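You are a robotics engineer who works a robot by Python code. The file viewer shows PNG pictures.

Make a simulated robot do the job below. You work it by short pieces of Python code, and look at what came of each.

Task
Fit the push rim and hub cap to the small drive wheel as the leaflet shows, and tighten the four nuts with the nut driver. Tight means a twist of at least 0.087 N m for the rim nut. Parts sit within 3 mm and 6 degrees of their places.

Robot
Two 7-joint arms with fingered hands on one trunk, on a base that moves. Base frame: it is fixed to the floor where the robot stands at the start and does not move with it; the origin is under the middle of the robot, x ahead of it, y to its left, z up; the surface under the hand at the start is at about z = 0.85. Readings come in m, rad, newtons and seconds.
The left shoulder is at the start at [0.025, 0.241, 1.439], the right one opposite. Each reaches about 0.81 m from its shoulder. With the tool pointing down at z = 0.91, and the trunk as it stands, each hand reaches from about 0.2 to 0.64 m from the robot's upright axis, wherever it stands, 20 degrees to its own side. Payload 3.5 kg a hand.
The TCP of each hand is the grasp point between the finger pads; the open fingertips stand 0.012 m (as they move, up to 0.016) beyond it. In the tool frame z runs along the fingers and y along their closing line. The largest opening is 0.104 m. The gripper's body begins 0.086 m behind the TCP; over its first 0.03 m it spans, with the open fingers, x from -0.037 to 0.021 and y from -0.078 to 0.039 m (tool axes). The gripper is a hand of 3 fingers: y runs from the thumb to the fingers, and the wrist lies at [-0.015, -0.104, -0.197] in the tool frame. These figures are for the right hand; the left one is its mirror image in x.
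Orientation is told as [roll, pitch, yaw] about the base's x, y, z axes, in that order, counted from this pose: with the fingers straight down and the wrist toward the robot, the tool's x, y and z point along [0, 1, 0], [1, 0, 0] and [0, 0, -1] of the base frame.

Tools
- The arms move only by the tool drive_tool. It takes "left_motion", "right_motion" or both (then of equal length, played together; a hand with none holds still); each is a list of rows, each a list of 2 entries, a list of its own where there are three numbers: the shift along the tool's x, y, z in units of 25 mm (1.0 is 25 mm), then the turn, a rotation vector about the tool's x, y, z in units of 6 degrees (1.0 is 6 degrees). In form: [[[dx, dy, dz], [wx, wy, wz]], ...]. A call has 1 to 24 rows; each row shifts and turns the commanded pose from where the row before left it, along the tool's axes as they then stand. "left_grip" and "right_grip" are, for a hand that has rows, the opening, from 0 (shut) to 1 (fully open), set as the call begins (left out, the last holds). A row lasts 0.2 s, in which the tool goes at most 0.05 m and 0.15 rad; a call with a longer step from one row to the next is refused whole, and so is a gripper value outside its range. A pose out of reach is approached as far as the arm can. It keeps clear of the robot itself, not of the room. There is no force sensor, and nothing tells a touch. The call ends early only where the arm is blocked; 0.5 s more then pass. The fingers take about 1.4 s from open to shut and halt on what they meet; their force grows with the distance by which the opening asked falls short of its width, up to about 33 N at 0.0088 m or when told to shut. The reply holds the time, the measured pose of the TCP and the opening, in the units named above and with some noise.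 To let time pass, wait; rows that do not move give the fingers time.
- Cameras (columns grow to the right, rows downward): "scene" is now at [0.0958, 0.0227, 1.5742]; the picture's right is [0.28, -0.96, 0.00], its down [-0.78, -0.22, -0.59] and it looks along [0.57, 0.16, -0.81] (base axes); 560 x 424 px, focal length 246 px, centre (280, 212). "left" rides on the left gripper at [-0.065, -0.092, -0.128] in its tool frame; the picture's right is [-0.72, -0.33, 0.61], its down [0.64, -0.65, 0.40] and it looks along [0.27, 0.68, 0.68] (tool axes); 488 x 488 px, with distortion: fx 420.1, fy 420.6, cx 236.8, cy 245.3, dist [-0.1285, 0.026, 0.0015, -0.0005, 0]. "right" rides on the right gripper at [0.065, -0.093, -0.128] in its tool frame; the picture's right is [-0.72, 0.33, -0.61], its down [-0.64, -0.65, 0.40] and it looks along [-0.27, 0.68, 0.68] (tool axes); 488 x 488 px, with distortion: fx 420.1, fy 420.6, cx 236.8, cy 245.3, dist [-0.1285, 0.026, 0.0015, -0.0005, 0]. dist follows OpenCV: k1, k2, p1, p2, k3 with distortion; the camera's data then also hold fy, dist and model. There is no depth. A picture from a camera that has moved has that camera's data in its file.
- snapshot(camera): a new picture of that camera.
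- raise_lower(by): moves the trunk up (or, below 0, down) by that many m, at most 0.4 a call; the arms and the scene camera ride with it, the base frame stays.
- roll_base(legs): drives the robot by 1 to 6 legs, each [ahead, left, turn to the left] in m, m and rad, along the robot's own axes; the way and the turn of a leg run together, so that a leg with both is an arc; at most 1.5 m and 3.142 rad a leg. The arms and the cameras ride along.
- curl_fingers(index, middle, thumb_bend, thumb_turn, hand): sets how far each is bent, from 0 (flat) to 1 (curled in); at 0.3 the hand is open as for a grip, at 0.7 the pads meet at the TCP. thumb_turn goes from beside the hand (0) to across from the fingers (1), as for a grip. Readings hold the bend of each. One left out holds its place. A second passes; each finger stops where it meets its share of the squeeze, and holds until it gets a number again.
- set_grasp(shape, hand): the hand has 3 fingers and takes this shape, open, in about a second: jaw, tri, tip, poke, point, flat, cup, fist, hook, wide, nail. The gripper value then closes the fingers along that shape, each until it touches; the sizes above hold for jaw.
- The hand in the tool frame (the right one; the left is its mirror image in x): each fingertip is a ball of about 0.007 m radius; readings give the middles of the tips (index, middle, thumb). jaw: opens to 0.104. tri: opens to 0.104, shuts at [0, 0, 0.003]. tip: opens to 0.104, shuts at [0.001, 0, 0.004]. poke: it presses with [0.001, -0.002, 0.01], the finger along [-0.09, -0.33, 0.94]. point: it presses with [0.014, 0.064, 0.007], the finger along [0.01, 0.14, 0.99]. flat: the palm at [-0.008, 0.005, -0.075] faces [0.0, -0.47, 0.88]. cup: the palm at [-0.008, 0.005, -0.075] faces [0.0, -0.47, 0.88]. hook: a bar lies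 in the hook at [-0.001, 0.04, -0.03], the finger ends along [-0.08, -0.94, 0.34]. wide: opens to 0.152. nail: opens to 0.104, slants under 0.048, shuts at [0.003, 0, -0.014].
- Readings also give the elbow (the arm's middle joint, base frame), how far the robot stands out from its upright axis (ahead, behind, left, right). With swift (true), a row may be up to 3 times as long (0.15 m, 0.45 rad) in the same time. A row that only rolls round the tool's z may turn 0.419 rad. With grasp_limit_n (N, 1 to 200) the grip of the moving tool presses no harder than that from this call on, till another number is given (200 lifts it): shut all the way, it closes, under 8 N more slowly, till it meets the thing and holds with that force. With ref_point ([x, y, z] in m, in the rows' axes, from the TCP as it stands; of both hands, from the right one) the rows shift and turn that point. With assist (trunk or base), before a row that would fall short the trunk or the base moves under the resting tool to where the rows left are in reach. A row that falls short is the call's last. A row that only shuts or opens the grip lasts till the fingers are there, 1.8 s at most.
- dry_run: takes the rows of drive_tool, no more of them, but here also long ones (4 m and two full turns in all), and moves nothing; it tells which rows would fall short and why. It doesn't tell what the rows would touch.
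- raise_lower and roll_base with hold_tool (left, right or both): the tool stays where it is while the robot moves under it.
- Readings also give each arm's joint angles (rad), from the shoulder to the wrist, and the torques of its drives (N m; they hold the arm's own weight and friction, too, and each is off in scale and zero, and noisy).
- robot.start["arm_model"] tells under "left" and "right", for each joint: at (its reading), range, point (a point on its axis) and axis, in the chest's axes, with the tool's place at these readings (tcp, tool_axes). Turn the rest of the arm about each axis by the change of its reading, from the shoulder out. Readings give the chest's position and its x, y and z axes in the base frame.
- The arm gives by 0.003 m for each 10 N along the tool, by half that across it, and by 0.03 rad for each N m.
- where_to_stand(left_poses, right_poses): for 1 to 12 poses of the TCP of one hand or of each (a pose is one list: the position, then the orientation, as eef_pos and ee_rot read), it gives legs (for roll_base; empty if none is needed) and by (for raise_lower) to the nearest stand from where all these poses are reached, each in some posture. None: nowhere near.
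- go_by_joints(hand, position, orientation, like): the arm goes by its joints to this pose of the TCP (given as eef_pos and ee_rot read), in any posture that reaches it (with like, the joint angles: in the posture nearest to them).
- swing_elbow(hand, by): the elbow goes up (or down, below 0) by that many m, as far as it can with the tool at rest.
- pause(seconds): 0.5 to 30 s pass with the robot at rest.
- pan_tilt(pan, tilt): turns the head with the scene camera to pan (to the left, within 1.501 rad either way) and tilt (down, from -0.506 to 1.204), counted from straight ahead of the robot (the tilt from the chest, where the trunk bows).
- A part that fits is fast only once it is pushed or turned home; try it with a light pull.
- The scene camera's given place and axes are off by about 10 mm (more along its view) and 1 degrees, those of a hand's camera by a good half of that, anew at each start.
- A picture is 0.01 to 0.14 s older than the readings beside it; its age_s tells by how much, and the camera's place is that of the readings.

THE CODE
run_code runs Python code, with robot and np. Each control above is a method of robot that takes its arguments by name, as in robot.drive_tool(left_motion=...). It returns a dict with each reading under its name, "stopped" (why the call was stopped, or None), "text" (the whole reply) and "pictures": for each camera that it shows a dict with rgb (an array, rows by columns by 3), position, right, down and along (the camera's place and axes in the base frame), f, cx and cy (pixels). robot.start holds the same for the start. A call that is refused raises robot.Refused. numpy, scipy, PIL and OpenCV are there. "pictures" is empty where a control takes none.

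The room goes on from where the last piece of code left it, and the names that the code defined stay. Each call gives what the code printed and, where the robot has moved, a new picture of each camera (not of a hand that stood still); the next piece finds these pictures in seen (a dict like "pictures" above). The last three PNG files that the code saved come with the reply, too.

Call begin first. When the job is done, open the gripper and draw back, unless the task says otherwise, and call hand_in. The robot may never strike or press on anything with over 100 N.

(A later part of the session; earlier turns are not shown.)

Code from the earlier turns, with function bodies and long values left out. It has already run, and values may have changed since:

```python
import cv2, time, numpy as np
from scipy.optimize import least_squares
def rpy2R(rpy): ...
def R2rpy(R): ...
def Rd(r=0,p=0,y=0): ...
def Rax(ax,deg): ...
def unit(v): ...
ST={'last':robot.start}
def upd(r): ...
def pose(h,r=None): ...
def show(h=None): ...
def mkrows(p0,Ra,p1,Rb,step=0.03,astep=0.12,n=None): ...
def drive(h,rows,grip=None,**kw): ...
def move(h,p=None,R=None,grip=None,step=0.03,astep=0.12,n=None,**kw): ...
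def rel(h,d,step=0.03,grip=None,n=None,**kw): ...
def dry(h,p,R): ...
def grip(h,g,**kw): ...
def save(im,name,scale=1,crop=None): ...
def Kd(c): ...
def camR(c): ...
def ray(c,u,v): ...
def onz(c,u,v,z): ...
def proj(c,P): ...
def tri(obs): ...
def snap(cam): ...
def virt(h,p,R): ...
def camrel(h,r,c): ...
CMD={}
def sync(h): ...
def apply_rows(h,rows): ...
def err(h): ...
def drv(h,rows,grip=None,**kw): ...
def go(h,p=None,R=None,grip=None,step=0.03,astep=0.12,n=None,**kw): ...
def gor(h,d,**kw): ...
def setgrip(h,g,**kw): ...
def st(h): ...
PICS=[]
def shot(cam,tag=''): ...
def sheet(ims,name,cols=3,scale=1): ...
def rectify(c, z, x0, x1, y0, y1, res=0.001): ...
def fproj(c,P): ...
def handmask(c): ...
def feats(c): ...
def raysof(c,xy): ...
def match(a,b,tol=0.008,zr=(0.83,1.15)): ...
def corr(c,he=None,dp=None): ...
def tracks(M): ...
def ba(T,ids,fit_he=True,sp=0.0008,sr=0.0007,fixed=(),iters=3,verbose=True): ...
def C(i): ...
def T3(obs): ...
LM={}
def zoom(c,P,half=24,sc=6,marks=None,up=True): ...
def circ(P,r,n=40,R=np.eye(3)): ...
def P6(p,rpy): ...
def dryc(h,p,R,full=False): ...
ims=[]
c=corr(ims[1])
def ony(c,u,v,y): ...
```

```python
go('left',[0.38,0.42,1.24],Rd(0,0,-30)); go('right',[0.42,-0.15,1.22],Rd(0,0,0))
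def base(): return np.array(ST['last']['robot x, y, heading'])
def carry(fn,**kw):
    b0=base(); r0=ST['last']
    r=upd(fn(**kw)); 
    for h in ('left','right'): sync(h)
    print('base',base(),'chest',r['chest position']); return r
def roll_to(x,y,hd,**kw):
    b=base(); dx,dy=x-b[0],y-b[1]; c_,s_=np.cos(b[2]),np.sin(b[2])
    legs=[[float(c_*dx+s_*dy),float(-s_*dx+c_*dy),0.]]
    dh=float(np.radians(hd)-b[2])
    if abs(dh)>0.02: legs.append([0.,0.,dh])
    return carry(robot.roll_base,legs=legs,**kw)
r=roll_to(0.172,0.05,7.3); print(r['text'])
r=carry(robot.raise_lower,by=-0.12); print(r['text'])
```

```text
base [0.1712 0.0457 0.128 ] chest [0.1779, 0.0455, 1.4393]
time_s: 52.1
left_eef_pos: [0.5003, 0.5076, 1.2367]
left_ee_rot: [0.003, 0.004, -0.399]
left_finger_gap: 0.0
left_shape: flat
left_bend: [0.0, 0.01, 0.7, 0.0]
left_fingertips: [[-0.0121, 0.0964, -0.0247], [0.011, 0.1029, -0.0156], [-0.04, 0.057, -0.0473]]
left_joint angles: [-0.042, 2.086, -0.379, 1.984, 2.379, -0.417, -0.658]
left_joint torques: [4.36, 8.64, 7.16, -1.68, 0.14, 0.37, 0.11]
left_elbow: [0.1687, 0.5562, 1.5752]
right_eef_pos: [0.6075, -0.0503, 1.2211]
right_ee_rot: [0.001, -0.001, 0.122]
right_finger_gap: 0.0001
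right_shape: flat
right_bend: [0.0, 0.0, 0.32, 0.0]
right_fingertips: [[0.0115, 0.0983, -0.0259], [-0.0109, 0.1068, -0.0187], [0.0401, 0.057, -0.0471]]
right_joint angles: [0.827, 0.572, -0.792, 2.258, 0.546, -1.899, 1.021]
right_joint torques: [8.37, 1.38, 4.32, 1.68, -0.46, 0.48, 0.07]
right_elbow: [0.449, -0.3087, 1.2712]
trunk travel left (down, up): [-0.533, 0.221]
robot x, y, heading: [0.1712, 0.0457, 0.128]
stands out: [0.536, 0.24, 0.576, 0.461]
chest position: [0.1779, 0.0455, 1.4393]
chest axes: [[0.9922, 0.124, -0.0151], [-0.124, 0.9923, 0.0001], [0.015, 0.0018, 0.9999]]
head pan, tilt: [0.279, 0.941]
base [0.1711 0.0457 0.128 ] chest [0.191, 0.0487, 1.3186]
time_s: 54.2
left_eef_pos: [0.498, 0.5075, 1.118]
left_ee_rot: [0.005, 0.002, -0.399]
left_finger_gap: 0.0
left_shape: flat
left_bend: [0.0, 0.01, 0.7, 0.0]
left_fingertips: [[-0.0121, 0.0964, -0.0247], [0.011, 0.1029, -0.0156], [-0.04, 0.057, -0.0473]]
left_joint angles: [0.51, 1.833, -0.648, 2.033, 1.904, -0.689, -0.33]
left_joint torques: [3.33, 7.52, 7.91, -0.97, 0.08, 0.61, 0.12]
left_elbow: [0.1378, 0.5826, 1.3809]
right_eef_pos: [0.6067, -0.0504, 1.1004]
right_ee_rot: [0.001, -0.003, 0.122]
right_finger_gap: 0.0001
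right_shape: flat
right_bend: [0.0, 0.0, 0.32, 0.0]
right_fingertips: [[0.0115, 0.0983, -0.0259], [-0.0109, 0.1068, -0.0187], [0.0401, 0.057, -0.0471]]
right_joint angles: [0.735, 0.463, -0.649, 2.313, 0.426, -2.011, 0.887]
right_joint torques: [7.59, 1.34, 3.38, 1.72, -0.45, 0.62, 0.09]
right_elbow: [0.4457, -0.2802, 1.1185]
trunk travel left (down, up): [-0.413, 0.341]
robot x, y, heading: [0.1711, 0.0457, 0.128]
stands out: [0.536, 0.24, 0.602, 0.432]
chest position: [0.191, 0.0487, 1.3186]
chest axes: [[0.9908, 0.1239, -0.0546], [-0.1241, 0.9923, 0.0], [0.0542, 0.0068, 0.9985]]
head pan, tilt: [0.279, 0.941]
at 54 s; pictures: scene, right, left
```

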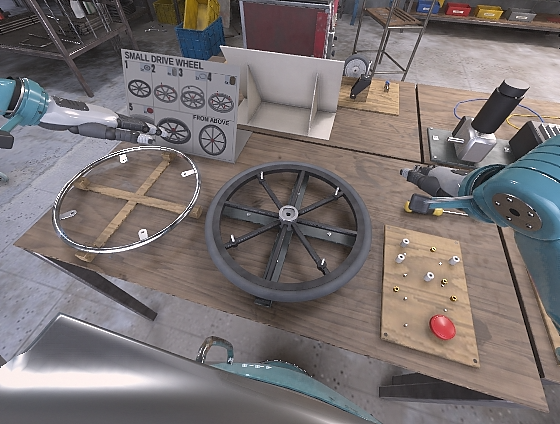

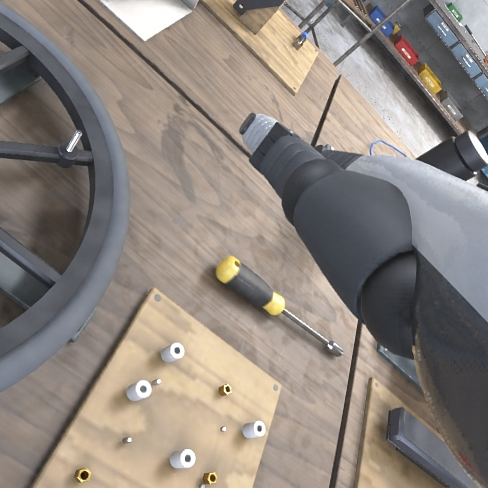

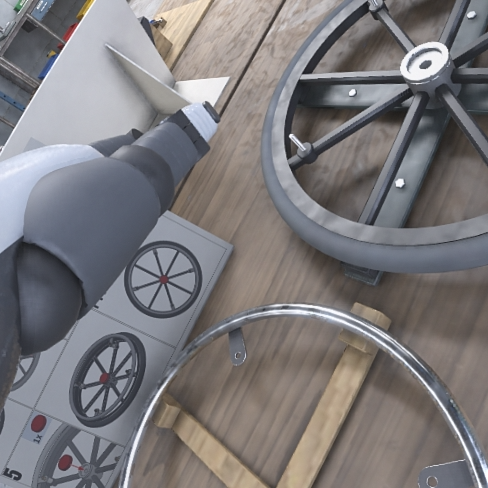

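```python
c=shot('right'); print(proj(corr(c),[LM[k][0] for k in ('s1','s2','s3','s4','B')]).round(1))
c=shot('left'); print(proj(corr(c),[LM[k][0] for k in ('C','hub')]).round(1))
def lookpose(h,target,dist,R,px):
    # TCP position so that target is seen at pixel px at range dist
    o,d=ray(virt(h,np.zeros(3),R),*px); return np.array(target)-d*dist-o
ims=[]
for tg,dist,rpy,px in [([0.86,-0.2,0.85],0.3,(0,0,0),(190,310)),([0.68,-0.17,0.86],0.24,(0,0,-35),(190,310)),([0.68,-0.17,0.86],0.25,(20,20,0),(190,310)),([0.68,-0.17,0.86],0.24,(0,-15,20),(190,310)),([0.68,-0.17,0.86],0.24,(0,0,55),(190,310)),([0.66,-0.15,0.86],0.25,(0,0,90),(190,310)),([0.86,-0.25,0.85],0.27,(0,10,50),(190,310)),([0.76,0.1,0.9],0.25,(0,0,60),(190,290)),([0.58,0.1,0.9],0.26,(0,10,80),(190,290))]:
    R=Rd(*rpy); p=lookpose('right',tg,dist,R,px); print(rpy,p,dryc('right',p,R))
```

```text
[[174.9 350.2]
 [141.3 388.3]
 [185.6 457.1]
 [257.3 427.7]
 [ 77.1 134.2]]
[[293.2 137.6]
 [427.2  62.1]]
(0, 0, 0) [ 0.7928 -0.1795  0.9596] every row is in reach
(0, 0, -35) [ 0.6534 -0.1471  0.922 ] every row is in reach
(20, 20, 0) [ 0.6653 -0.188   0.9376] every row is in reach
(0, -15, 20) [ 0.632  -0.1837  0.9108] every row is in reach
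(0, 0, 55) [ 0.6571 -0.1966  0.922 ] every row is in reach
(0, 0, 90) [ 0.6537 -0.1903  0.9299] every row is in reach
(0, 10, 50) [ 0.828  -0.2694  0.9434] right hand would fall short: row 16 (row 16: the arm is stretched; short by 0.011 m and 0.017 rad; the last pose is in reach with the trunk moved by -0.15 m; with assist the robot looks for a place from which the rows are in reach)
(0, 0, 60) [0.7362 0.0573 0.9663] every row is in reach
(0, 10, 80) [0.5712 0.06   0.9825] every row is in reach
at 54 s; pictures: scene
```

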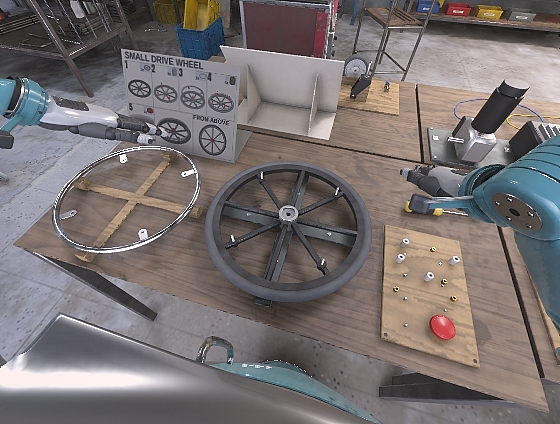

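```python
ims=[]
for tg,dist,rpy,px in [([0.86,-0.2,0.85],0.3,(0,0,0),(190,310)),([0.68,-0.17,0.86],0.25,(0,0,-35),(190,310)),([0.68,-0.17,0.86],0.27,(20,20,0),(190,310)),([0.68,-0.17,0.86],0.26,(0,-15,20),(190,310)),([0.68,-0.17,0.86],0.25,(0,0,55),(190,310)),([0.66,-0.15,0.86],0.27,(0,0,90),(190,310)),([0.84,-0.22,0.85],0.29,(0,0,50),(190,310)),([0.76,0.1,0.9],0.26,(0,0,60),(190,290)),([0.58,0.1,0.9],0.27,(0,10,80),(190,290))]:
    R=Rd(*rpy); p=lookpose('right',tg,dist,R,px); go('right',p,R); st('right'); ims.append(shot('right'))
sheet(ims,'a.png',3); idsR=[c['id'] for c in ims]; print(idsR)
go('right',[0.6,-0.17,1.02],Rd(0,0,20))
```

```text
right cmd [ 0.7928 -0.1795  0.9596] [-0.  0. -0.] err mm [-0.1 -1.5 -0.8] deg [-0.11  0.4   0.11] gap 0.0001 t 56.5
right cmd [ 0.6506 -0.1417  0.9299] [  0.   0. -35.] err mm [-3.4 -0.9 -2.6] deg [ 0.09 -0.07 -0.18] gap 0.0001 t 58.2
right cmd [ 0.661  -0.1881  0.9571] [20. 20. -0.] err mm [-1.7  0.2  0.7] deg [ 0.05 -0.    0.04] gap 0.0001 t 60.1
right cmd [ 0.6164 -0.1834  0.9234] [  0. -15.  20.] err mm [-0.5 -1.  -0.9] deg [-0.05 -0.03  0.04] gap 0.0001 t 62.0
right cmd [ 0.6517 -0.1994  0.9299] [-0.  0. 55.] err mm [-1.8  0.3  1.2] deg [0.   0.21 0.29] gap 0.0001 t 63.8
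right cmd [ 0.648  -0.2011  0.9458] [-0.  0. 90.] err mm [-1.1 -0.2 -1.6] deg [ 0.   0.  -0.1] gap 0.0001 t 65.3
right cmd [ 0.7867 -0.256   0.9517] [ 0.  0. 50.] err mm [-2.2  1.2  0.8] deg [-0.08 -0.01 -0.04] gap 0.0001 t 67.0
right cmd [0.7312 0.0536 0.9741] [-0.  0. 60.] err mm [ 1.5 -1.2 -3.2] deg [-0.32  0.25 -0.24] gap 0.0001 t 69.8
right cmd [0.5679 0.0563 0.9912] [-0. 10. 80.] err mm [ 1.   0.1 -2.2] deg [-0.02  0.06 -0.03] gap 0.0001 t 71.4
[20, 21, 22, 23, 24, 25, 26, 27, 28]
at 74 s; pictures: scene, right, a.png
```

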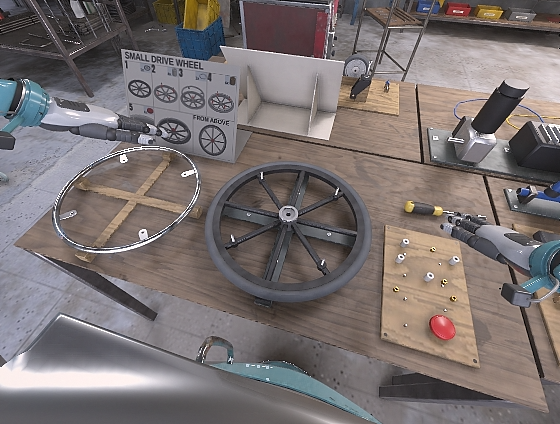

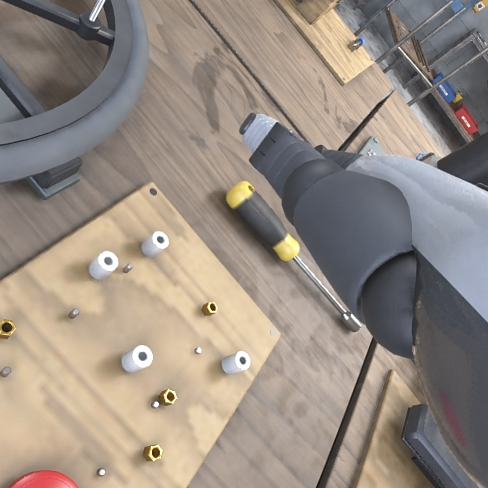

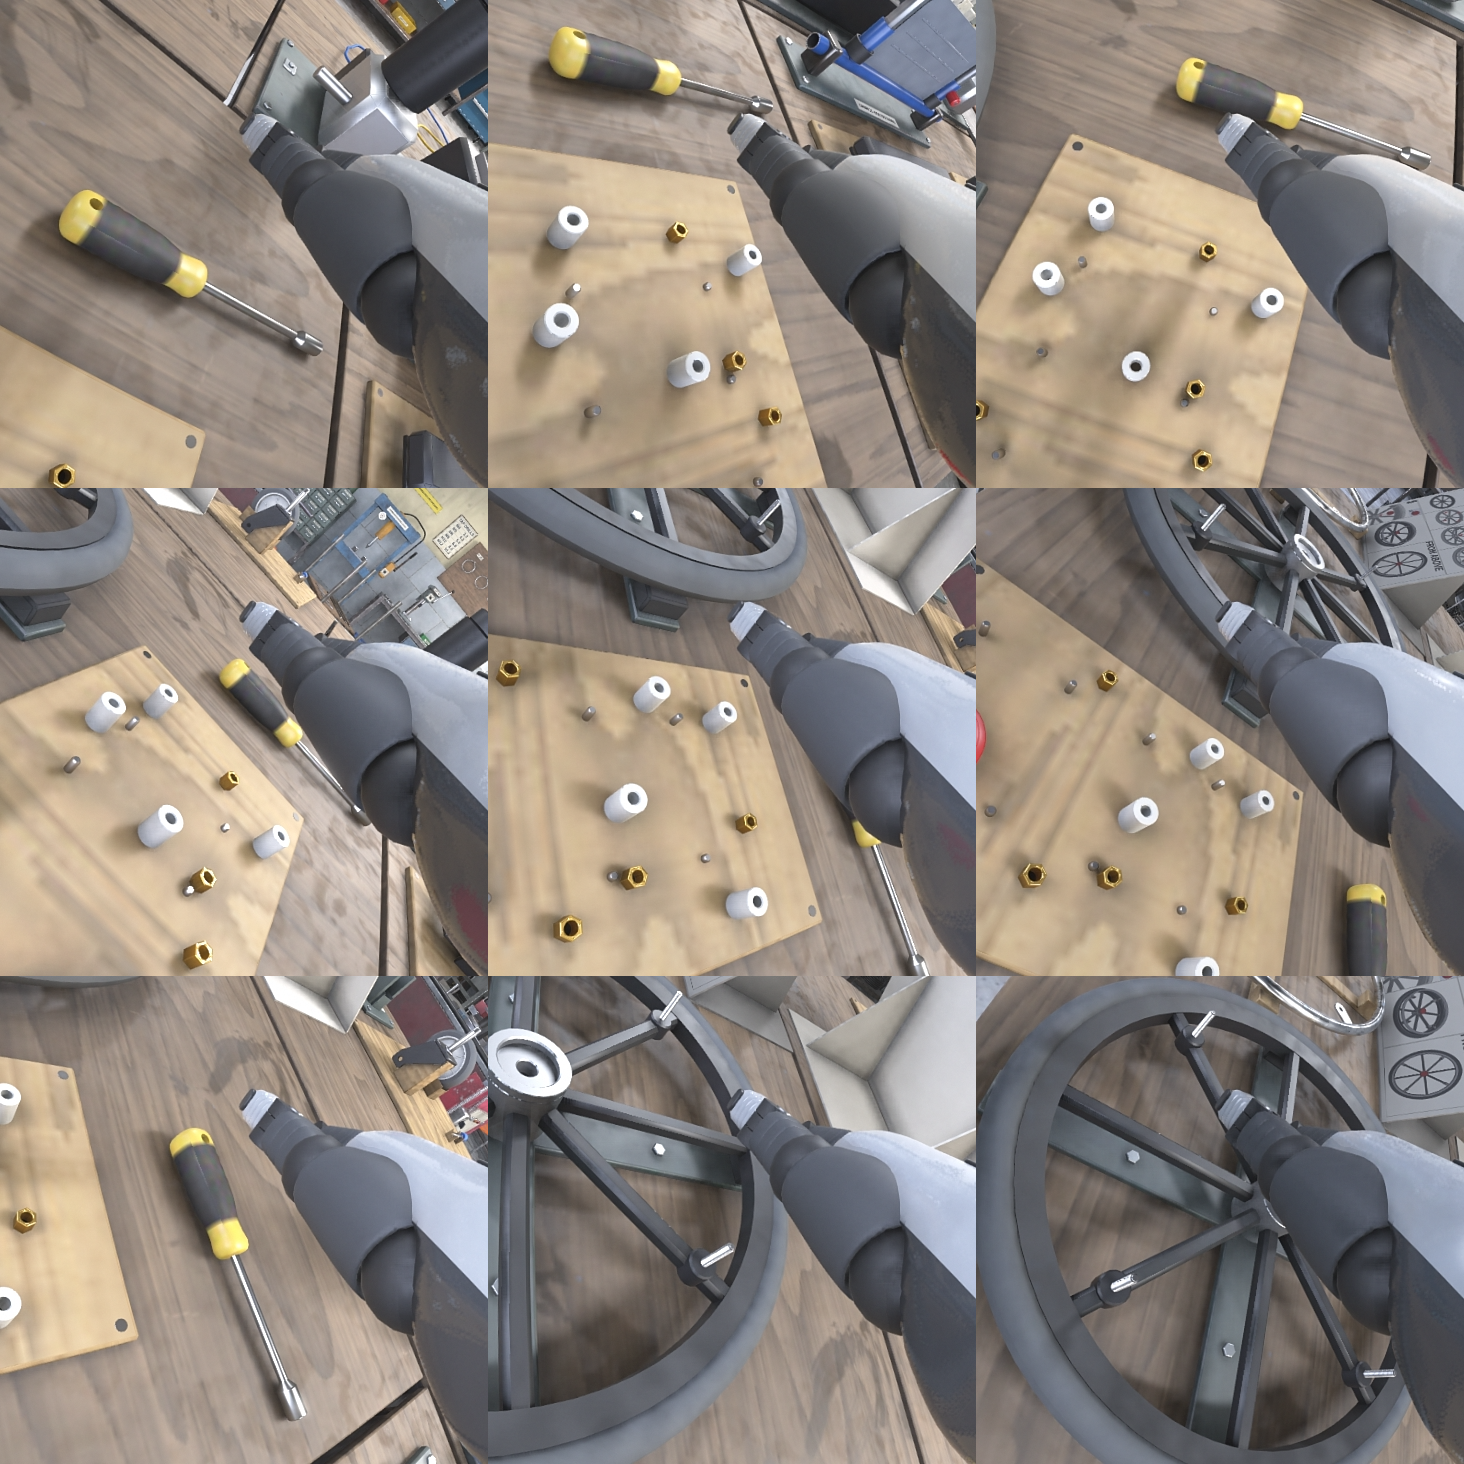

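```python
ims=[]
for tg,dist,rpy,px in [([0.72,0.32,0.9],0.28,(0,0,-30),(300,280)),([0.62,0.28,0.9],0.3,(0,0,-65),(300,280)),([0.58,0.26,0.9],0.28,(0,0,-100),(300,280)),([0.62,0.14,0.9],0.3,(0,-10,-70),(300,280)),([0.66,0.2,0.9],0.3,(-15,15,-30),(300,280)),([0.72,0.16,0.9],0.28,(0,0,-20),(300,280)),([0.7,0.28,0.9],0.28,(0,0,10),(300,280)),([0.58,0.28,0.9],0.26,(0,10,0),(300,280))]:
    R=Rd(*rpy); p=lookpose('left',tg,dist,R,px); t=dryc('left',p,R)
    if 'every row' not in t: print(rpy,p,t); continue
    go('left',p,R); st('left'); ims.append(shot('left'))
sheet(ims,'a.png',3); idsL=[c['id'] for c in ims]; print(idsL)
go('left',[0.52,0.4,1.08],Rd(0,0,-40))
```

```text
left cmd [0.6643 0.3564 0.9939] [  0.   0. -30.] err mm [ 0.8  2.8 -3. ] deg [-0.16  0.29  0.09] gap 0.0 t 76.0
left cmd [0.5866 0.3504 1.0098] [  0.   0. -65.] err mm [ 0.8  1.3 -1.8] deg [-0.   -0.13 -0.09] gap 0.0 t 77.7
left cmd [0.5952 0.3248 0.9939] [   0.    0. -100.] err mm [ 2.5  1.6 -0.9] deg [-0.06  0.3   0.02] gap 0.0 t 79.3
left cmd [0.5868 0.2298 0.9946] [  0. -10. -70.] err mm [ 2.6  1.7 -0.6] deg [0.22 0.14 0.03] gap 0.0 t 80.8
left cmd [0.6326 0.2481 1.0227] [-15.  15. -30.] err mm [ 1.1  0.3 -0.8] deg [0.17 0.64 0.25] gap 0.0 t 83.0
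left cmd [0.6588 0.1862 0.9939] [ -0.   0. -20.] err mm [ 2.6  2.5 -3.2] deg [0.33 0.25 0.35] gap 0.0 t 84.1
left cmd [0.6339 0.2721 0.9939] [ 0.  0. 10.] err mm [-0.2  2.3 -1.9] deg [-0.19  0.08  0.49] gap 0.0 t 85.5
left cmd [0.5394 0.2879 0.9864] [ 0. 10.  0.] err mm [-0.4  2.   0.5] deg [-0.06  0.03  0.18] gap 0.0 t 86.8
[29, 30, 31, 32, 33, 34, 35, 36]
at 89 s; pictures: scene, left, a.png
```

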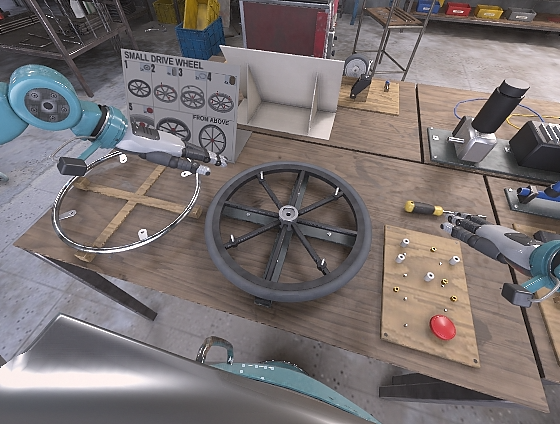

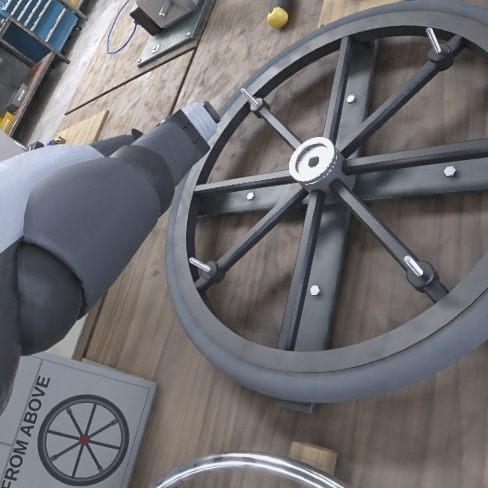

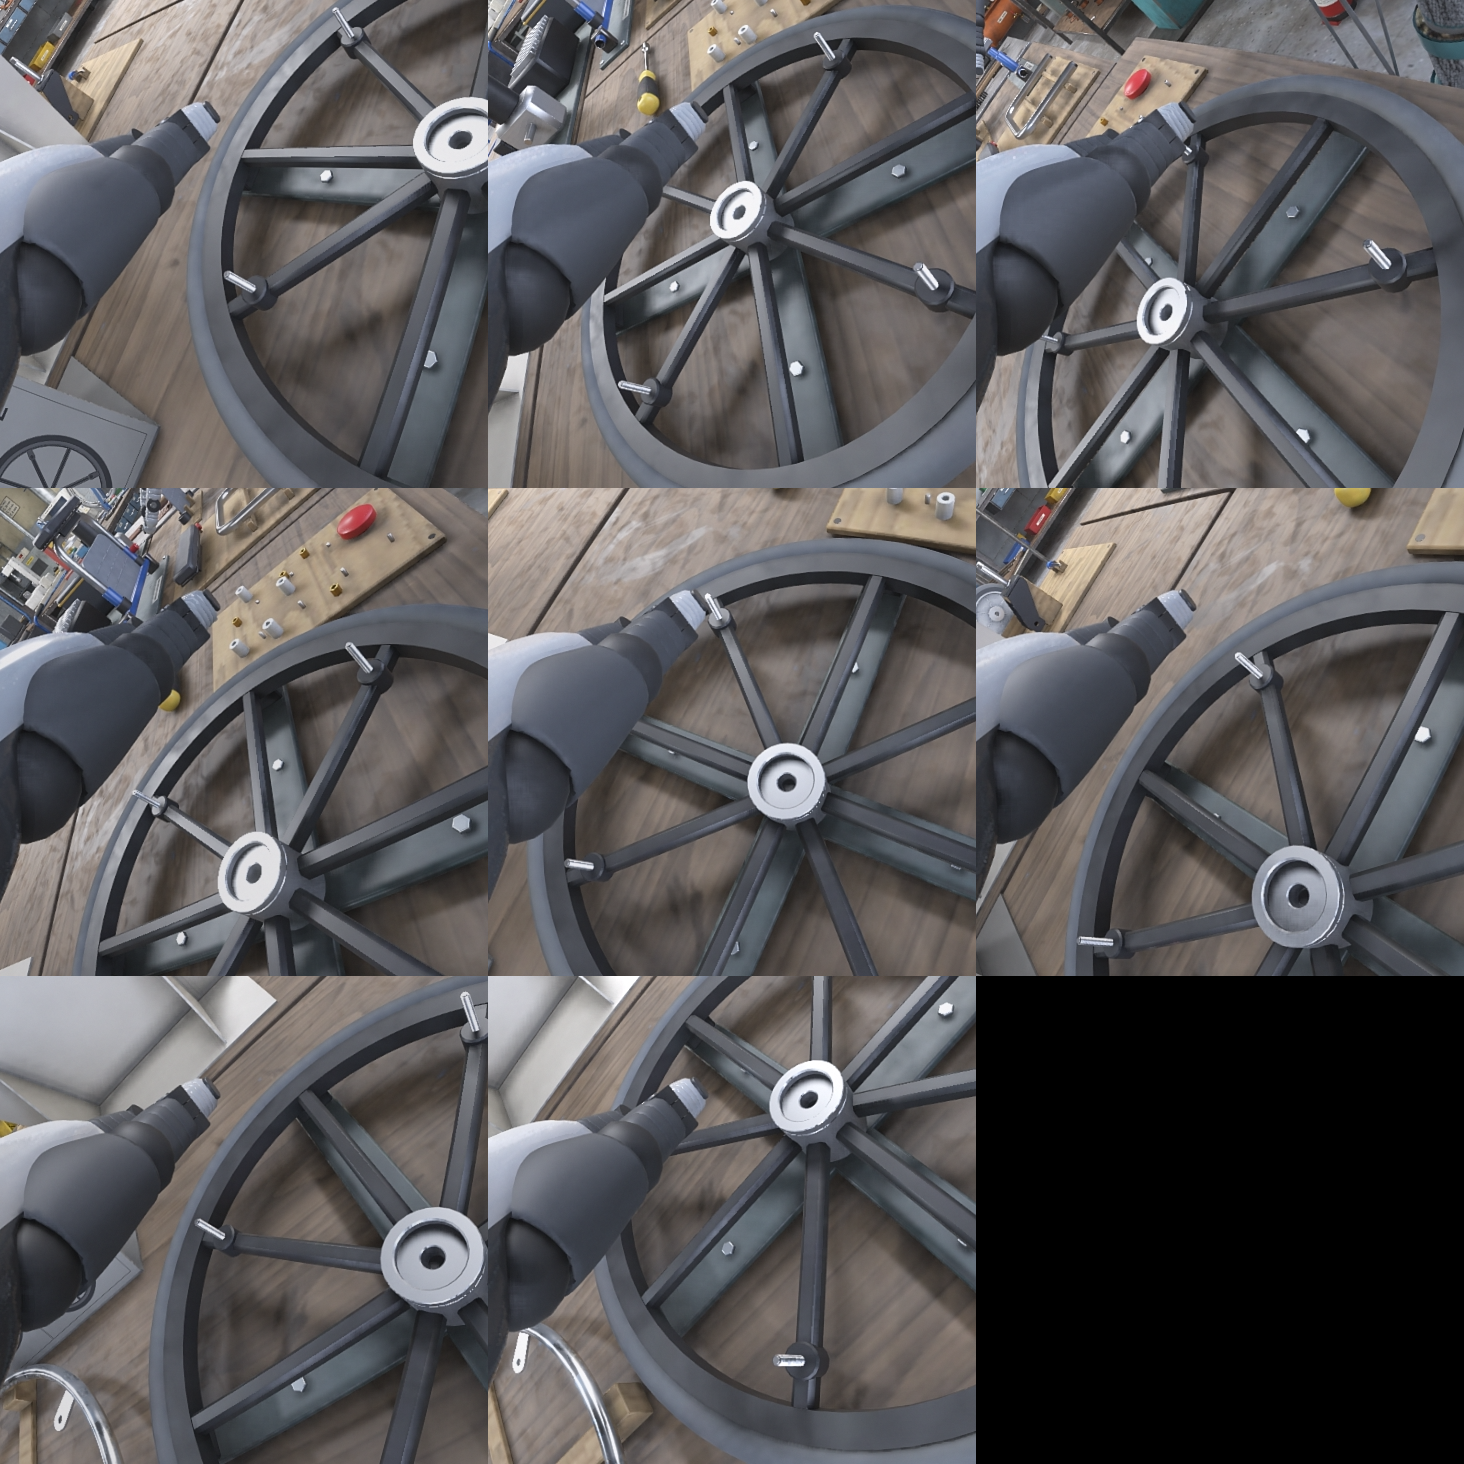

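```python
ids2=[18,19]+idsR+idsL
M2={}
for i in ids2:
    for j in ids2:
        if j>i: M2[i,j]=match(PICS[i],PICS[j])
T=tracks(M2); t0=time.time(); T2,P2=ba(T,ids2); print(time.time()-t0)
for i in ids2: print(i,(PICS[i]['dp']*1000).round(2),sum(any(o[0]==i for o in t) for t in T2))
h,e=np.histogram(P2[:,2],np.arange(0.84,0.86,0.001)); print(e.round(3),h)
```

```text
tracks 1016 med 0.275 rms 106.09
tracks 891 med 0.221 rms 0.595
tracks 805 med 0.196 rms 0.371
left t mm [-1.36 -2.65  2.17] +- [0.9  0.6  0.97] r deg [-0.252 -0.37   0.282] +- [0.05  0.054 0.054]
right t mm [ 5.68 -4.55 -2.45] +- [0.79 0.63 0.96] r deg [0.154 0.084 0.511] +- [0.055 0.05  0.056]
scene t mm [-0.  0. -0.] +- [5. 5. 5.] r deg [ 0. -0. -0.] +- [0.573 0.573 0.573]
20.589328050613403
18 [ 0.56  0.64 -1.33  0.11  0.15  0.56] 207
19 [-0.13 -0.55  0.54 -0.78 -0.4   0.19] 84
20 [ 0.03 -0.01  0.45 -0.28  0.04  0.32] 139
21 [-0.08  0.58  0.31  0.28 -0.02 -0.01] 107
22 [-0.14 -0.55  0.02  0.03  0.12 -0.47] 103
23 [ 0.88 -0.13  0.37 -0.04 -0.03 -0.65] 78
24 [ 0.25 -0.32  0.2  -0.04  0.23  0.77] 115
25 [ 0.17 -0.08 -0.75 -0.48  0.1  -0.76] 81
26 [-0.08 -1.17  0.8   0.22 -0.35  0.03] 73
27 [-0.64  0.58 -0.26  0.31 -0.4   0.2 ] 29
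28 [-0.33  0.22  0.44  0.09 -0.   -0.07] 21
29 [ 0.15 -1.34  0.19  0.38  0.61 -1.03] 125
30 [-0.05  0.79 -0.62 -0.28 -0.25  0.49] 108
31 [-0.22 -0.43 -0.   -0.    0.53 -0.13] 95
32 [ 0.11  0.5   0.15  0.27 -0.43  0.42] 115
33 [ 0.15 -0.55 -0.38  0.08 -0.59 -0.61] 193
34 [-1.09 -0.02 -0.64 -0.15  0.82 -0.04] 146
35 [-0.46  0.28 -0.09  0.11  0.16  0.26] 58
36 [ 0.92  1.57  0.62  0.29 -0.23  0.49] 63
[0.84  0.841 0.842 0.843 0.844 0.845 0.846 0.847 0.848 0.849 0.85  0.851 0.852 0.853 0.854 0.855 0.856 0.857 0.858 0.859 0.86 ] [  2   1   1   2   4   3   7   6  35  61 171 112  35  20   9  12   8  11   5  33]
at 89 s; pictures: none, as the robot has not moved
```

```python
ids1=[4,5,6,7,8,9,10,11,12,13,14,15,16]
idsA=ids1+ids2
MA={}
for i in idsA:
    for j in idsA:
        if j>i:
            ms=match(PICS[i],PICS[j],tol=0.006)
            if len(ms)>=12: MA[i,j]=ms
# pre-filter pairs with the present calibration
def filt(MA,tol=0.0025):
    out={}
    for (i,j),ms in MA.items():
        a,b=corr(PICS[i],dp=np.zeros(6)),corr(PICS[j],dp=np.zeros(6))
        ia=[m[0] for m in ms]; ib=[m[1] for m in ms]
        oa,da=raysof(a,PICS[i]['xy'][ia]);ob,db=raysof(b,PICS[j]['xy'][ib]); n=np.cross(da,db); n/=np.linalg.norm(n,axis=1,keepdims=True)
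        e=n@(ob-oa); k=np.abs(e-np.median(e))<tol
        out[i,j]=[m for m,kk in zip(ms,k) if kk]
    return out
T=tracks(filt(MA,0.0015)); t0=time.time(); 
for i in idsA: PICS[i]['dp']=np.zeros(6)
TA,PA=ba(T,idsA); print(time.time()-t0)
for i in idsA: print(i,(PICS[i]['dp']*1000).round(2),sum(any(o[0]==i for o in t) for t in TA))
print(np.mean([PICS[i]['dp'] for i in ids1],0)*1e3,np.mean([PICS[i]['dp'] for i in ids2],0)*1e3)
h,e=np.histogram(PA[:,2],np.arange(0.84,0.866,0.001)); print(e.round(3),h)
```

```text
tracks 2155 med 0.226 rms 10.876
tracks 2100 med 0.213 rms 0.456
tracks 1981 med 0.193 rms 0.345
left t mm [-0.43 -3.17  2.55] +- [0.76 0.49 0.83] r deg [-0.316 -0.436  0.216] +- [0.041 0.038 0.04 ]
right t mm [ 6.   -4.56 -2.21] +- [0.7  0.54 0.83] r deg [ 0.221 -0.01   0.45 ] +- [0.04  0.037 0.04 ]
scene t mm [-0. -0. -0.] +- [5. 5. 5.] r deg [-0. -0.  0.] +- [0.573 0.573 0.573]
100.97789144515991
4 [-0.26  0.48 -0.63 -0.23  0.37 -0.07] 246
5 [ 0.01  0.16  0.04  0.32 -0.23 -0.38] 253
6 [ 0.35 -0.17  0.7   0.29 -1.53 -0.32] 224
7 [ 0.32  0.12  0.26  0.32  0.23 -0.13] 165
8 [ 0.98  0.12 -0.16 -0.57 -0.14  0.47] 169
9 [ 0.26 -1.    0.68  0.24 -0.25  0.  ] 114
10 [-0.76 -0.72 -0.04  0.7  -0.05 -1.23] 379
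11 [-0.11  0.43  0.28 -0.39  0.77  0.23] 267
12 [ 0.01  0.32 -0.15 -0.17 -0.24  0.98] 335
13 [ 0.66 -0.39  0.86 -0.01 -1.05  0.52] 302
14 [ 0.38  0.44 -0.21 -0.61 -0.09 -0.03] 210
15 [ 0.08  0.36 -0.43  0.42  0.32 -0.67] 127
16 [ 0.87 -0.11 -0.15 -0.    0.04  0.52] 150
18 [ 0.06  0.48 -1.    0.07  0.24  0.82] 346
19 [-0.74 -0.27  0.52 -1.05 -0.01 -0.17] 192
20 [ 0.15  0.2   0.22 -0.24  0.2   0.21] 167
21 [-0.21  0.85  0.15  0.22  0.09 -0.21] 154
22 [-0.31 -0.61 -0.06 -0.16  0.28 -0.61] 121
23 [ 0.49 -0.03  0.15 -0.13 -0.49 -0.73] 146
24 [ 0.2  -0.54  0.2   0.08  0.12  0.81] 106
25 [ 0.37 -0.39 -0.79 -0.31  0.02 -0.5 ] 72
26 [ 0.27 -1.08  0.48 -0.04 -0.37 -0.25] 70
27 [-0.96  1.03  0.24  0.49  0.19  0.28] 22
28 [-0.11  0.68  0.22  0.03 -0.32  0.28] 47
29 [-0.28 -1.32  0.13  0.66  0.74 -1.  ] 143
30 [-0.08  0.55 -0.67  0.03  0.06  0.44] 107
31 [-0.   -0.83 -0.2  -0.02  0.55 -0.2 ] 94
32 [ 0.37  0.15 -0.33  0.19 -0.46  0.4 ] 129
33 [ 0.08 -0.63 -0.39 -0.28 -0.29 -0.16] 197
34 [-1.42  0.18 -0.47 -0.16  1.02 -0.16] 171
35 [-1.02  0.3   0.02  0.2   0.7   0.31] 89
36 [ 0.37  1.24  0.53  0.52 -0.41  0.47] 101
[ 0.2135  0.0018  0.0815  0.0238 -0.1427 -0.008 ] [-0.146  -0.0012 -0.0557  0.0047  0.0979  0.0023]
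[0.84  0.841 0.842 0.843 0.844 0.845 0.846 0.847 0.848 0.849 0.85  0.851 0.852 0.853 0.854 0.855 0.856 0.857 0.858 0.859 0.86  0.861 0.862 0.863
 0.864 0.865 0.866] [  2   1   2   2  12  20  30  48  99 257 315 150  79  47  21  21  24  32  47  88 105  27  23  14   9   6]
at 89 s; pictures: none, as the robot has not moved
```

```python
lib5=r'''
from scipy.ndimage import map_coordinates, gaussian_filter1d
def gray(c):
    if 'g' not in c: c['g']=cv2.cvtColor(c['rgb'],cv2.COLOR_RGB2GRAY).astype(np.float32)
    return c['g']
def sample(c,P,img=None):
    uv,ok=fproj(c,P.reshape(-1,3)); img=gray(c) if img is None else img
    return map_coordinates(img,[uv[:,1],uv[:,0]],order=3,mode='nearest').reshape(P.shape[:-1])
def side(c,P,ax=(0,0,1)):
    return unit(np.cross(np.array(P)-c['position'],ax))
def cyl_offset(c,P,z0,z1,r,search=0.003,sign=1,img=None,ax=np.array([0,0,1.]),rtol=0.0006):
    # lateral offset of an upright cylinder's outline from the axis through P (heights z0..z1 along ax from P)
    n=side(c,P,ax); ds=0.00005; s=np.arange(-r-search-0.002,r+search+0.002,ds); zs=np.linspace(z0,z1,12)
    Q=np.array(P)+s[None,:,None]*n+zs[:,None,None]*ax
    pr=sample(c,Q,img).mean(0); g=gaussian_filter1d(pr,3,order=1)*sign
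    best=None
    f=lambda x:np.interp(x,s,g)
    off=np.arange(-search,search,ds/2); rr=np.arange(r-rtol,r+rtol+1e-9,ds)
    L=f(off[:,None]-rr[None]);Rr=-f(off[:,None]+rr[None]); sc=np.sqrt(np.maximum(L,0)*np.maximum(Rr,0))
    a,b=np.unravel_index(sc.argmax(),sc.shape)
    return off[a],rr[b],sc.max(),n
def visible(c,P,marg=12):
    uv,ok=fproj(c,np.atleast_2d(P)); m=handmask(c)
    for (u,v),o in zip(uv,ok):
        if not(o and marg<u<488-marg and marg<v<488-marg and m[int(v),int(u)]): return False
    return True
def fit_axis(P,ids,z0,z1,r,verbose=False,**kw):
    P=np.array(P,float)
    for it in range(2):
        A=[];b=[];w=[];used=[];rs=[]
        for i in ids:
            c=C(i)
            if not visible(c,[P+[0,0,z0],P+[0,0,z1]]): continue
            d=unit(P-c['position'])
            if abs(d[2])>0.9: continue
            o,rr,sc,n=cyl_offset(c,P,z0,z1,r,**kw); A.append(n[:2]);b.append(o);w.append(0.3/np.linalg.norm(P-c['position']));used.append(i);rs.append(rr)
        A=np.array(A);b=np.array(b);w=np.array(w)
        x=least_squares(lambda x:(A@x-b)*w/0.0002,np.zeros(2),loss='soft_l1',x_scale=0.001).x
        P[:2]+=x
    if verbose: print(P,'r',np.median(rs),dict(zip(used,((A@x-b)*1000).round(1).tolist())))
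    return P
'''
open('lib5.py','w').write(lib5); exec(lib5)
L2={}
for k,obs in dict(A=[(28,1132-976,1279-976),(30,819-488,37),(32,350,645-488)],B=[(27,728-488,1249-976),(29,335,11),(34,1239-976,656-488)],C=[(29,228,274),(33,569-488,863-488),(35,199,1223-976)],D=[(30,918-488,267),(31,1370-976,245),(36,780-488,1361-976)]).items():
    P,e=T3(obs); print(k,P,e*1000); L2[k]=fit_axis(P,idsA,-0.016,-0.005,0.003,True)
Q=np.array([L2[k] for k in 'ABCD']); ctr=Q.mean(0); print(ctr,np.linalg.norm((Q-ctr)[:,:2],axis=1),np.degrees(np.arctan2(*(Q-ctr)[:,1::-1].T)))
```

```text
A [0.5577 0.0809 0.9274] [0.319  1.1176 1.0407]
[0.5582 0.0812 0.9274] r 0.0029000000000000015 {14: -0.0, 15: -0.1, 16: 0.3, 25: 1.5, 30: 0.0, 32: 0.1}
B [0.7856 0.1104 0.9279] [1.0727 0.8934 0.2177]
[0.7856 0.1108 0.9279] r 0.0026250000000000006 {6: 0.2, 7: 0.0, 8: -0.1, 9: 0.5, 14: -0.5, 18: -0.8, 24: 0.6, 27: 0.0, 29: -0.4, 32: 1.3, 34: -0.2, 35: 0.4}
C [0.7544 0.3372 0.9294] [0.3391 0.0645 0.2759]
[0.7559 0.3376 0.9294] r 0.0024750000000000006 {5: 0.3, 6: 0.5, 14: 0.3, 15: -0.1, 19: 0.6, 25: 1.5, 27: 1.1, 29: 0.1, 30: -0.2, 33: -0.3, 34: -0.3, 35: -0.2}
D [0.5282 0.3083 0.928 ] [1.0491 0.7879 0.356 ]
[0.5281 0.308  0.928 ] r 0.002675000000000001 {7: -0.3, 8: 0.1, 9: 0.2, 14: 0.2, 15: -0.1, 16: 0.4, 28: 0.5, 30: 0.1, 31: -1.0, 36: -0.3}
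[0.657  0.2094 0.9282] [0.1619 0.1621 0.162  0.1622] [-127.6086  -37.4703   52.3396  142.5687]
at 89 s; pictures: none, as the robot has not moved
```

```python
lib6=r'''
def circ_edges(c,P,r,sign,search=0.0012,img=None,n=36,R=np.eye(3),arc=None):
    t=np.linspace(0,2*np.pi,n,endpoint=False) if arc is None else np.radians(np.linspace(arc[0],arc[1],n)); ds=0.00005; s=np.arange(-search,search,ds)
    e=np.c_[np.cos(t),np.sin(t),0*t]@R.T
    Q=np.array(P)+e[:,None,:]*(r+s)[None,:,None]
    g=gaussian_filter1d(sample(c,Q,img),3,axis=1,order=1,mode='nearest'); g=g*sign if sign else np.abs(g)
    k=g.argmax(1); ok=(k>1)&(k<len(s)-2); w=g.max(1); ok&=w>0.3*np.median(w)
    return fproj(c,Q[np.arange(n),k])[0][ok]
def undist(c,uv):
    K,ds=Kd(c); return cv2.undistortPointsIter(np.array(uv,float).reshape(-1,1,2),K,ds,None,None,(3,30,1e-9)).reshape(-1,2)
def fit_circle(P,r,cs,sign,search=0.0012,fixz=False,fixr=False,iters=3,imgf=None,verbose=True,**kw):
    x=np.r_[P,r].astype(float); x0=x.copy()
    for it in range(iters):
        E=[]
        for c in cs:
            uv=circ_edges(c,x[:3],x[3],sign,search,imgf(c) if imgf else None,**kw)
            if len(uv)>5: E.append(raysof(c,undist(c,uv)))
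        def f(y):
            out=[]
            for o,d in E:
                Q=o+d*((y[2]-o[2])/d[:,2])[:,None]; out.append((np.linalg.norm(Q[:,:2]-y[:2],axis=1)-y[3])/0.0002*np.abs(d[:,2])**0.5)
            return np.r_[np.concatenate(out),(y[2]-x0[2])*(1e7 if fixz else 1),(y[3]-x0[3])*(1e7 if fixr else 1)]
        s=least_squares(f,x,loss='soft_l1',x_scale=0.001); x=s.x
    if verbose: print(x[:3],'r',round(x[3],5),'views',len(E),'rms mm',round(np.sqrt(np.mean(s.fun**2))*0.2,3))
    return x[:3],x[3]
'''
open('lib6.py','w').write(lib6); exec(lib6)
bid=[10,11,12,13,18,20,21,22,23,24,25,26]
for k in ('s1','s2','s3','s4','n1','n2','n3','n4'):
    P=LM[k][0]+[0.001,0.001,0.0058]
    cs=[C(i) for i in bid if visible(C(i),P)]
    # coarse: dark hole
    for _ in range(2):
        obs=[]
        for c in cs:
            gx=np.arange(-0.003,0.003,0.0002); G=np.array(P)+np.stack(list(np.meshgrid(gx,gx))+[np.zeros((len(gx),len(gx)))],-1)
            v=sample(c,G); w=np.clip(np.percentile(v,50)-v,0,None); Pc=(G*w[...,None]).sum((0,1))/w.sum(); obs.append((c,*proj(c,Pc)[0]))
        P,e=tri(obs)
    print(k,end=' '); L2[k],rr=fit_circle(P,0.0032,cs,1)
    if k[0]=='s': print('   outer',end=' '); fit_circle(L2[k],0.008,cs,-1)
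cs=[C(i) for i in (6,7,8,9,14,15,30,31,32,33,34,35,36)]
print('hub outer',end=' '); hubP,hubr=fit_circle([0.657,0.2094,0.9165],0.025,cs,-1,search=0.003)
ims=[zoom(C(i),hubP,half=72,sc=3,marks=[circ(hubP,hubr),circ(hubP,0.018)]) for i in (32,35,27)]
sheet(ims,'a.png',3)
ims=[]
for k,i in [('A',30),('A',32),('B',27),('B',34),('B',35),('C',29),('C',34),('C',35),('D',31),('D',36)]:
    P=L2[k].copy(); P[2]=0.93; B=P.copy(); B[2]=0.902
    ims.append(zoom(C(i),P-[0,0,0.016],half=36,sc=4,marks=[circ(P,0.002),circ(B,0.010)]))
sheet(ims,'b.png',5)
```

```text
s1 [ 0.7209 -0.1045  0.8798] r 0.00324 views 10 rms mm 0.131
   outer [ 0.7209 -0.1045  0.88  ] r 0.00798 views 10 rms mm 0.206
s2 [ 0.6679 -0.0984  0.8797] r 0.00325 views 10 rms mm 0.138
   outer [ 0.668  -0.0985  0.88  ] r 0.00795 views 10 rms mm 0.22
s3 [ 0.6459 -0.1704  0.8796] r 0.00329 views 10 rms mm 0.154
   outer [ 0.6459 -0.1705  0.8799] r 0.00799 views 10 rms mm 0.207
s4 [ 0.7188 -0.2275  0.8796] r 0.00322 views 9 rms mm 0.153
   outer [ 0.7188 -0.2276  0.8799] r 0.00804 views 9 rms mm 0.192
n1 [ 0.5835 -0.102   0.8701] r 0.00331 views 7 rms mm 0.255
n2 [ 0.7336 -0.1777  0.8701] r 0.00322 views 12 rms mm 0.275
n3 [ 0.6503 -0.2083  0.87  ] r 0.00324 views 10 rms mm 0.204
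n4 [ 0.6155 -0.2296  0.8699] r 0.00326 views 9 rms mm 0.211
hub outer [0.6568 0.2096 0.9151] r 0.02591 views 13 rms mm 0.329
at 89 s; pictures: a.png, b.png
```

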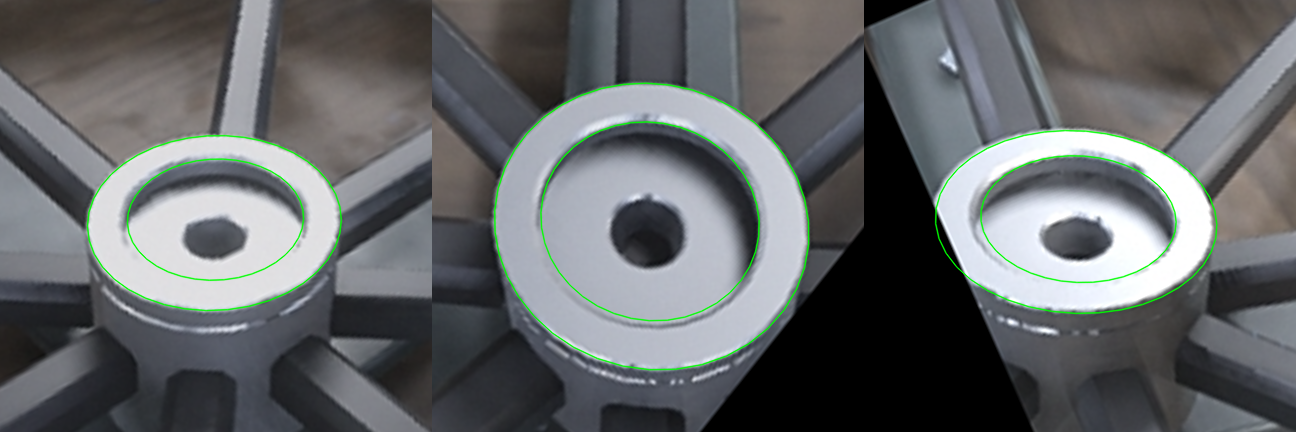

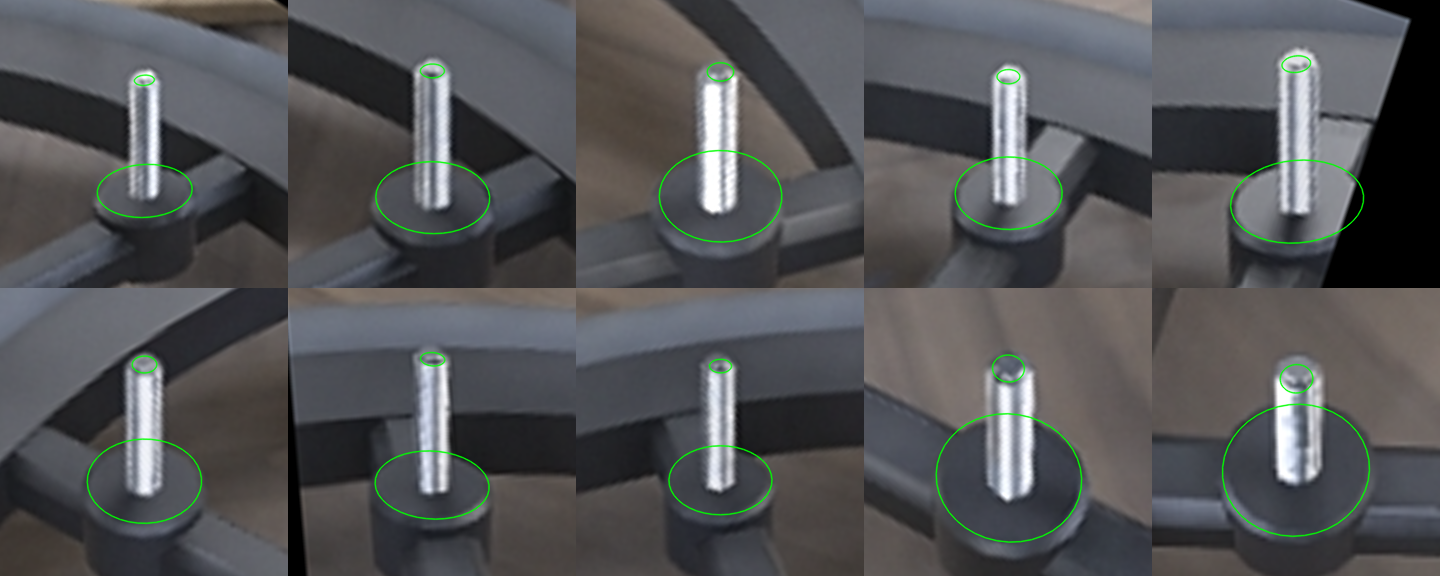

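```python
def tips(h): return np.array(ST['last'][h+'_fingertips'])
go('right',[0.62,-0.15,1.0],Rd(0,0,20))
ims=[]
for sh in ('tri','tip','jaw'):
    upd(robot.set_grasp(shape=sh,hand='right'))
    for g in (0.6,0.35,0.2,0.13,0.07):
        setgrip('right',g); r=ST['last']; print(sh,g,r['right_finger_gap'],r['right_bend'],(tips('right')*1000).round(1).tolist())
        if g in(0.35,0.13): ims.append(shot('right'))
out=[]
for c in ims:
    p,R=c['cmd']; cc=corr(c); im=cv2.resize(c['rgb'],None,fx=1,fy=1).copy()
    pts=p+np.array(c['r']['right_fingertips'])@R.T
    out.append(zoom(cc,p,half=80,sc=3,marks=list(pts)+[p],up=False))
sheet(out,'a.png',3)
```

```text
tri 0.6 0.0623 [0.46, 0.46, 0.46, 1.0] [[8.2, 37.4, 3.2], [-9.6, 37.7, 4.8], [0.5, -39.0, 2.9]]
tri 0.35 0.0331 [0.56, 0.56, 0.57, 1.0] [[8.9, 25.0, 3.4], [-8.7, 25.4, 4.2], [-0.4, -24.3, 3.5]]
tri 0.2 0.0182 [0.62, 0.62, 0.63, 1.0] [[7.9, 17.0, 3.5], [-9.1, 17.3, 3.4], [-0.2, -15.5, 2.8]]
tri 0.13 0.0121 [0.65, 0.66, 0.66, 1.0] [[8.0, 12.8, 3.7], [-9.0, 13.1, 4.5], [0.1, -14.3, 3.6]]
tri 0.07 0.0068 [0.67, 0.67, 0.67, 1.0] [[9.5, 9.8, 3.9], [-8.8, 10.4, 3.8], [-0.5, -11.4, 3.1]]
tip 0.6 0.0606 [0.46, 0.93, 0.48, 1.0] [[0.3, 38.0, 4.6], [-8.7, -3.1, -46.7], [0.3, -37.9, 3.1]]
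tip 0.35 0.0324 [0.57, 0.93, 0.57, 1.0] [[1.1, 23.3, 4.4], [-8.9, -3.7, -46.7], [0.2, -23.6, 3.1]]
tip 0.2 0.0177 [0.62, 0.93, 0.63, 1.0] [[0.1, 15.9, 5.2], [-8.9, -3.7, -46.7], [-0.2, -17.4, 2.4]]
tip 0.13 0.0152 [0.65, 0.93, 0.64, 1.0] [[1.1, 13.1, 4.6], [-8.9, -3.7, -46.7], [-0.4, -13.5, 2.5]]
tip 0.07 0.0082 [0.67, 0.93, 0.67, 1.0] [[0.8, 9.7, 3.7], [-9.1, -3.3, -47.3], [-0.2, -10.5, 1.7]]
jaw 0.6 0.0635 [0.45, 0.46, 0.46, 0.99] [[6.1, 38.8, 4.1], [-11.1, 39.5, 4.8], [0.0, -39.0, 3.3]]
jaw 0.35 0.0364 [0.56, 0.56, 0.55, 1.0] [[6.2, 24.3, 4.5], [-12.1, 24.6, 4.5], [-0.2, -26.0, 2.9]]
jaw 0.2 0.0191 [0.62, 0.62, 0.63, 1.0] [[5.8, 17.0, 3.7], [-10.4, 18.4, 4.0], [-0.2, -18.7, 3.0]]
jaw 0.13 0.016 [0.65, 0.65, 0.64, 1.0] [[6.4, 13.5, 4.7], [-11.7, 13.4, 3.7], [0.2, -14.5, 3.0]]
jaw 0.07 0.0066 [0.67, 0.67, 0.68, 1.0] [[6.3, 10.2, 3.2], [-12.1, 11.0, 4.2], [-0.2, -12.1, 3.1]]
at 111 s; pictures: scene, right, a.png
```

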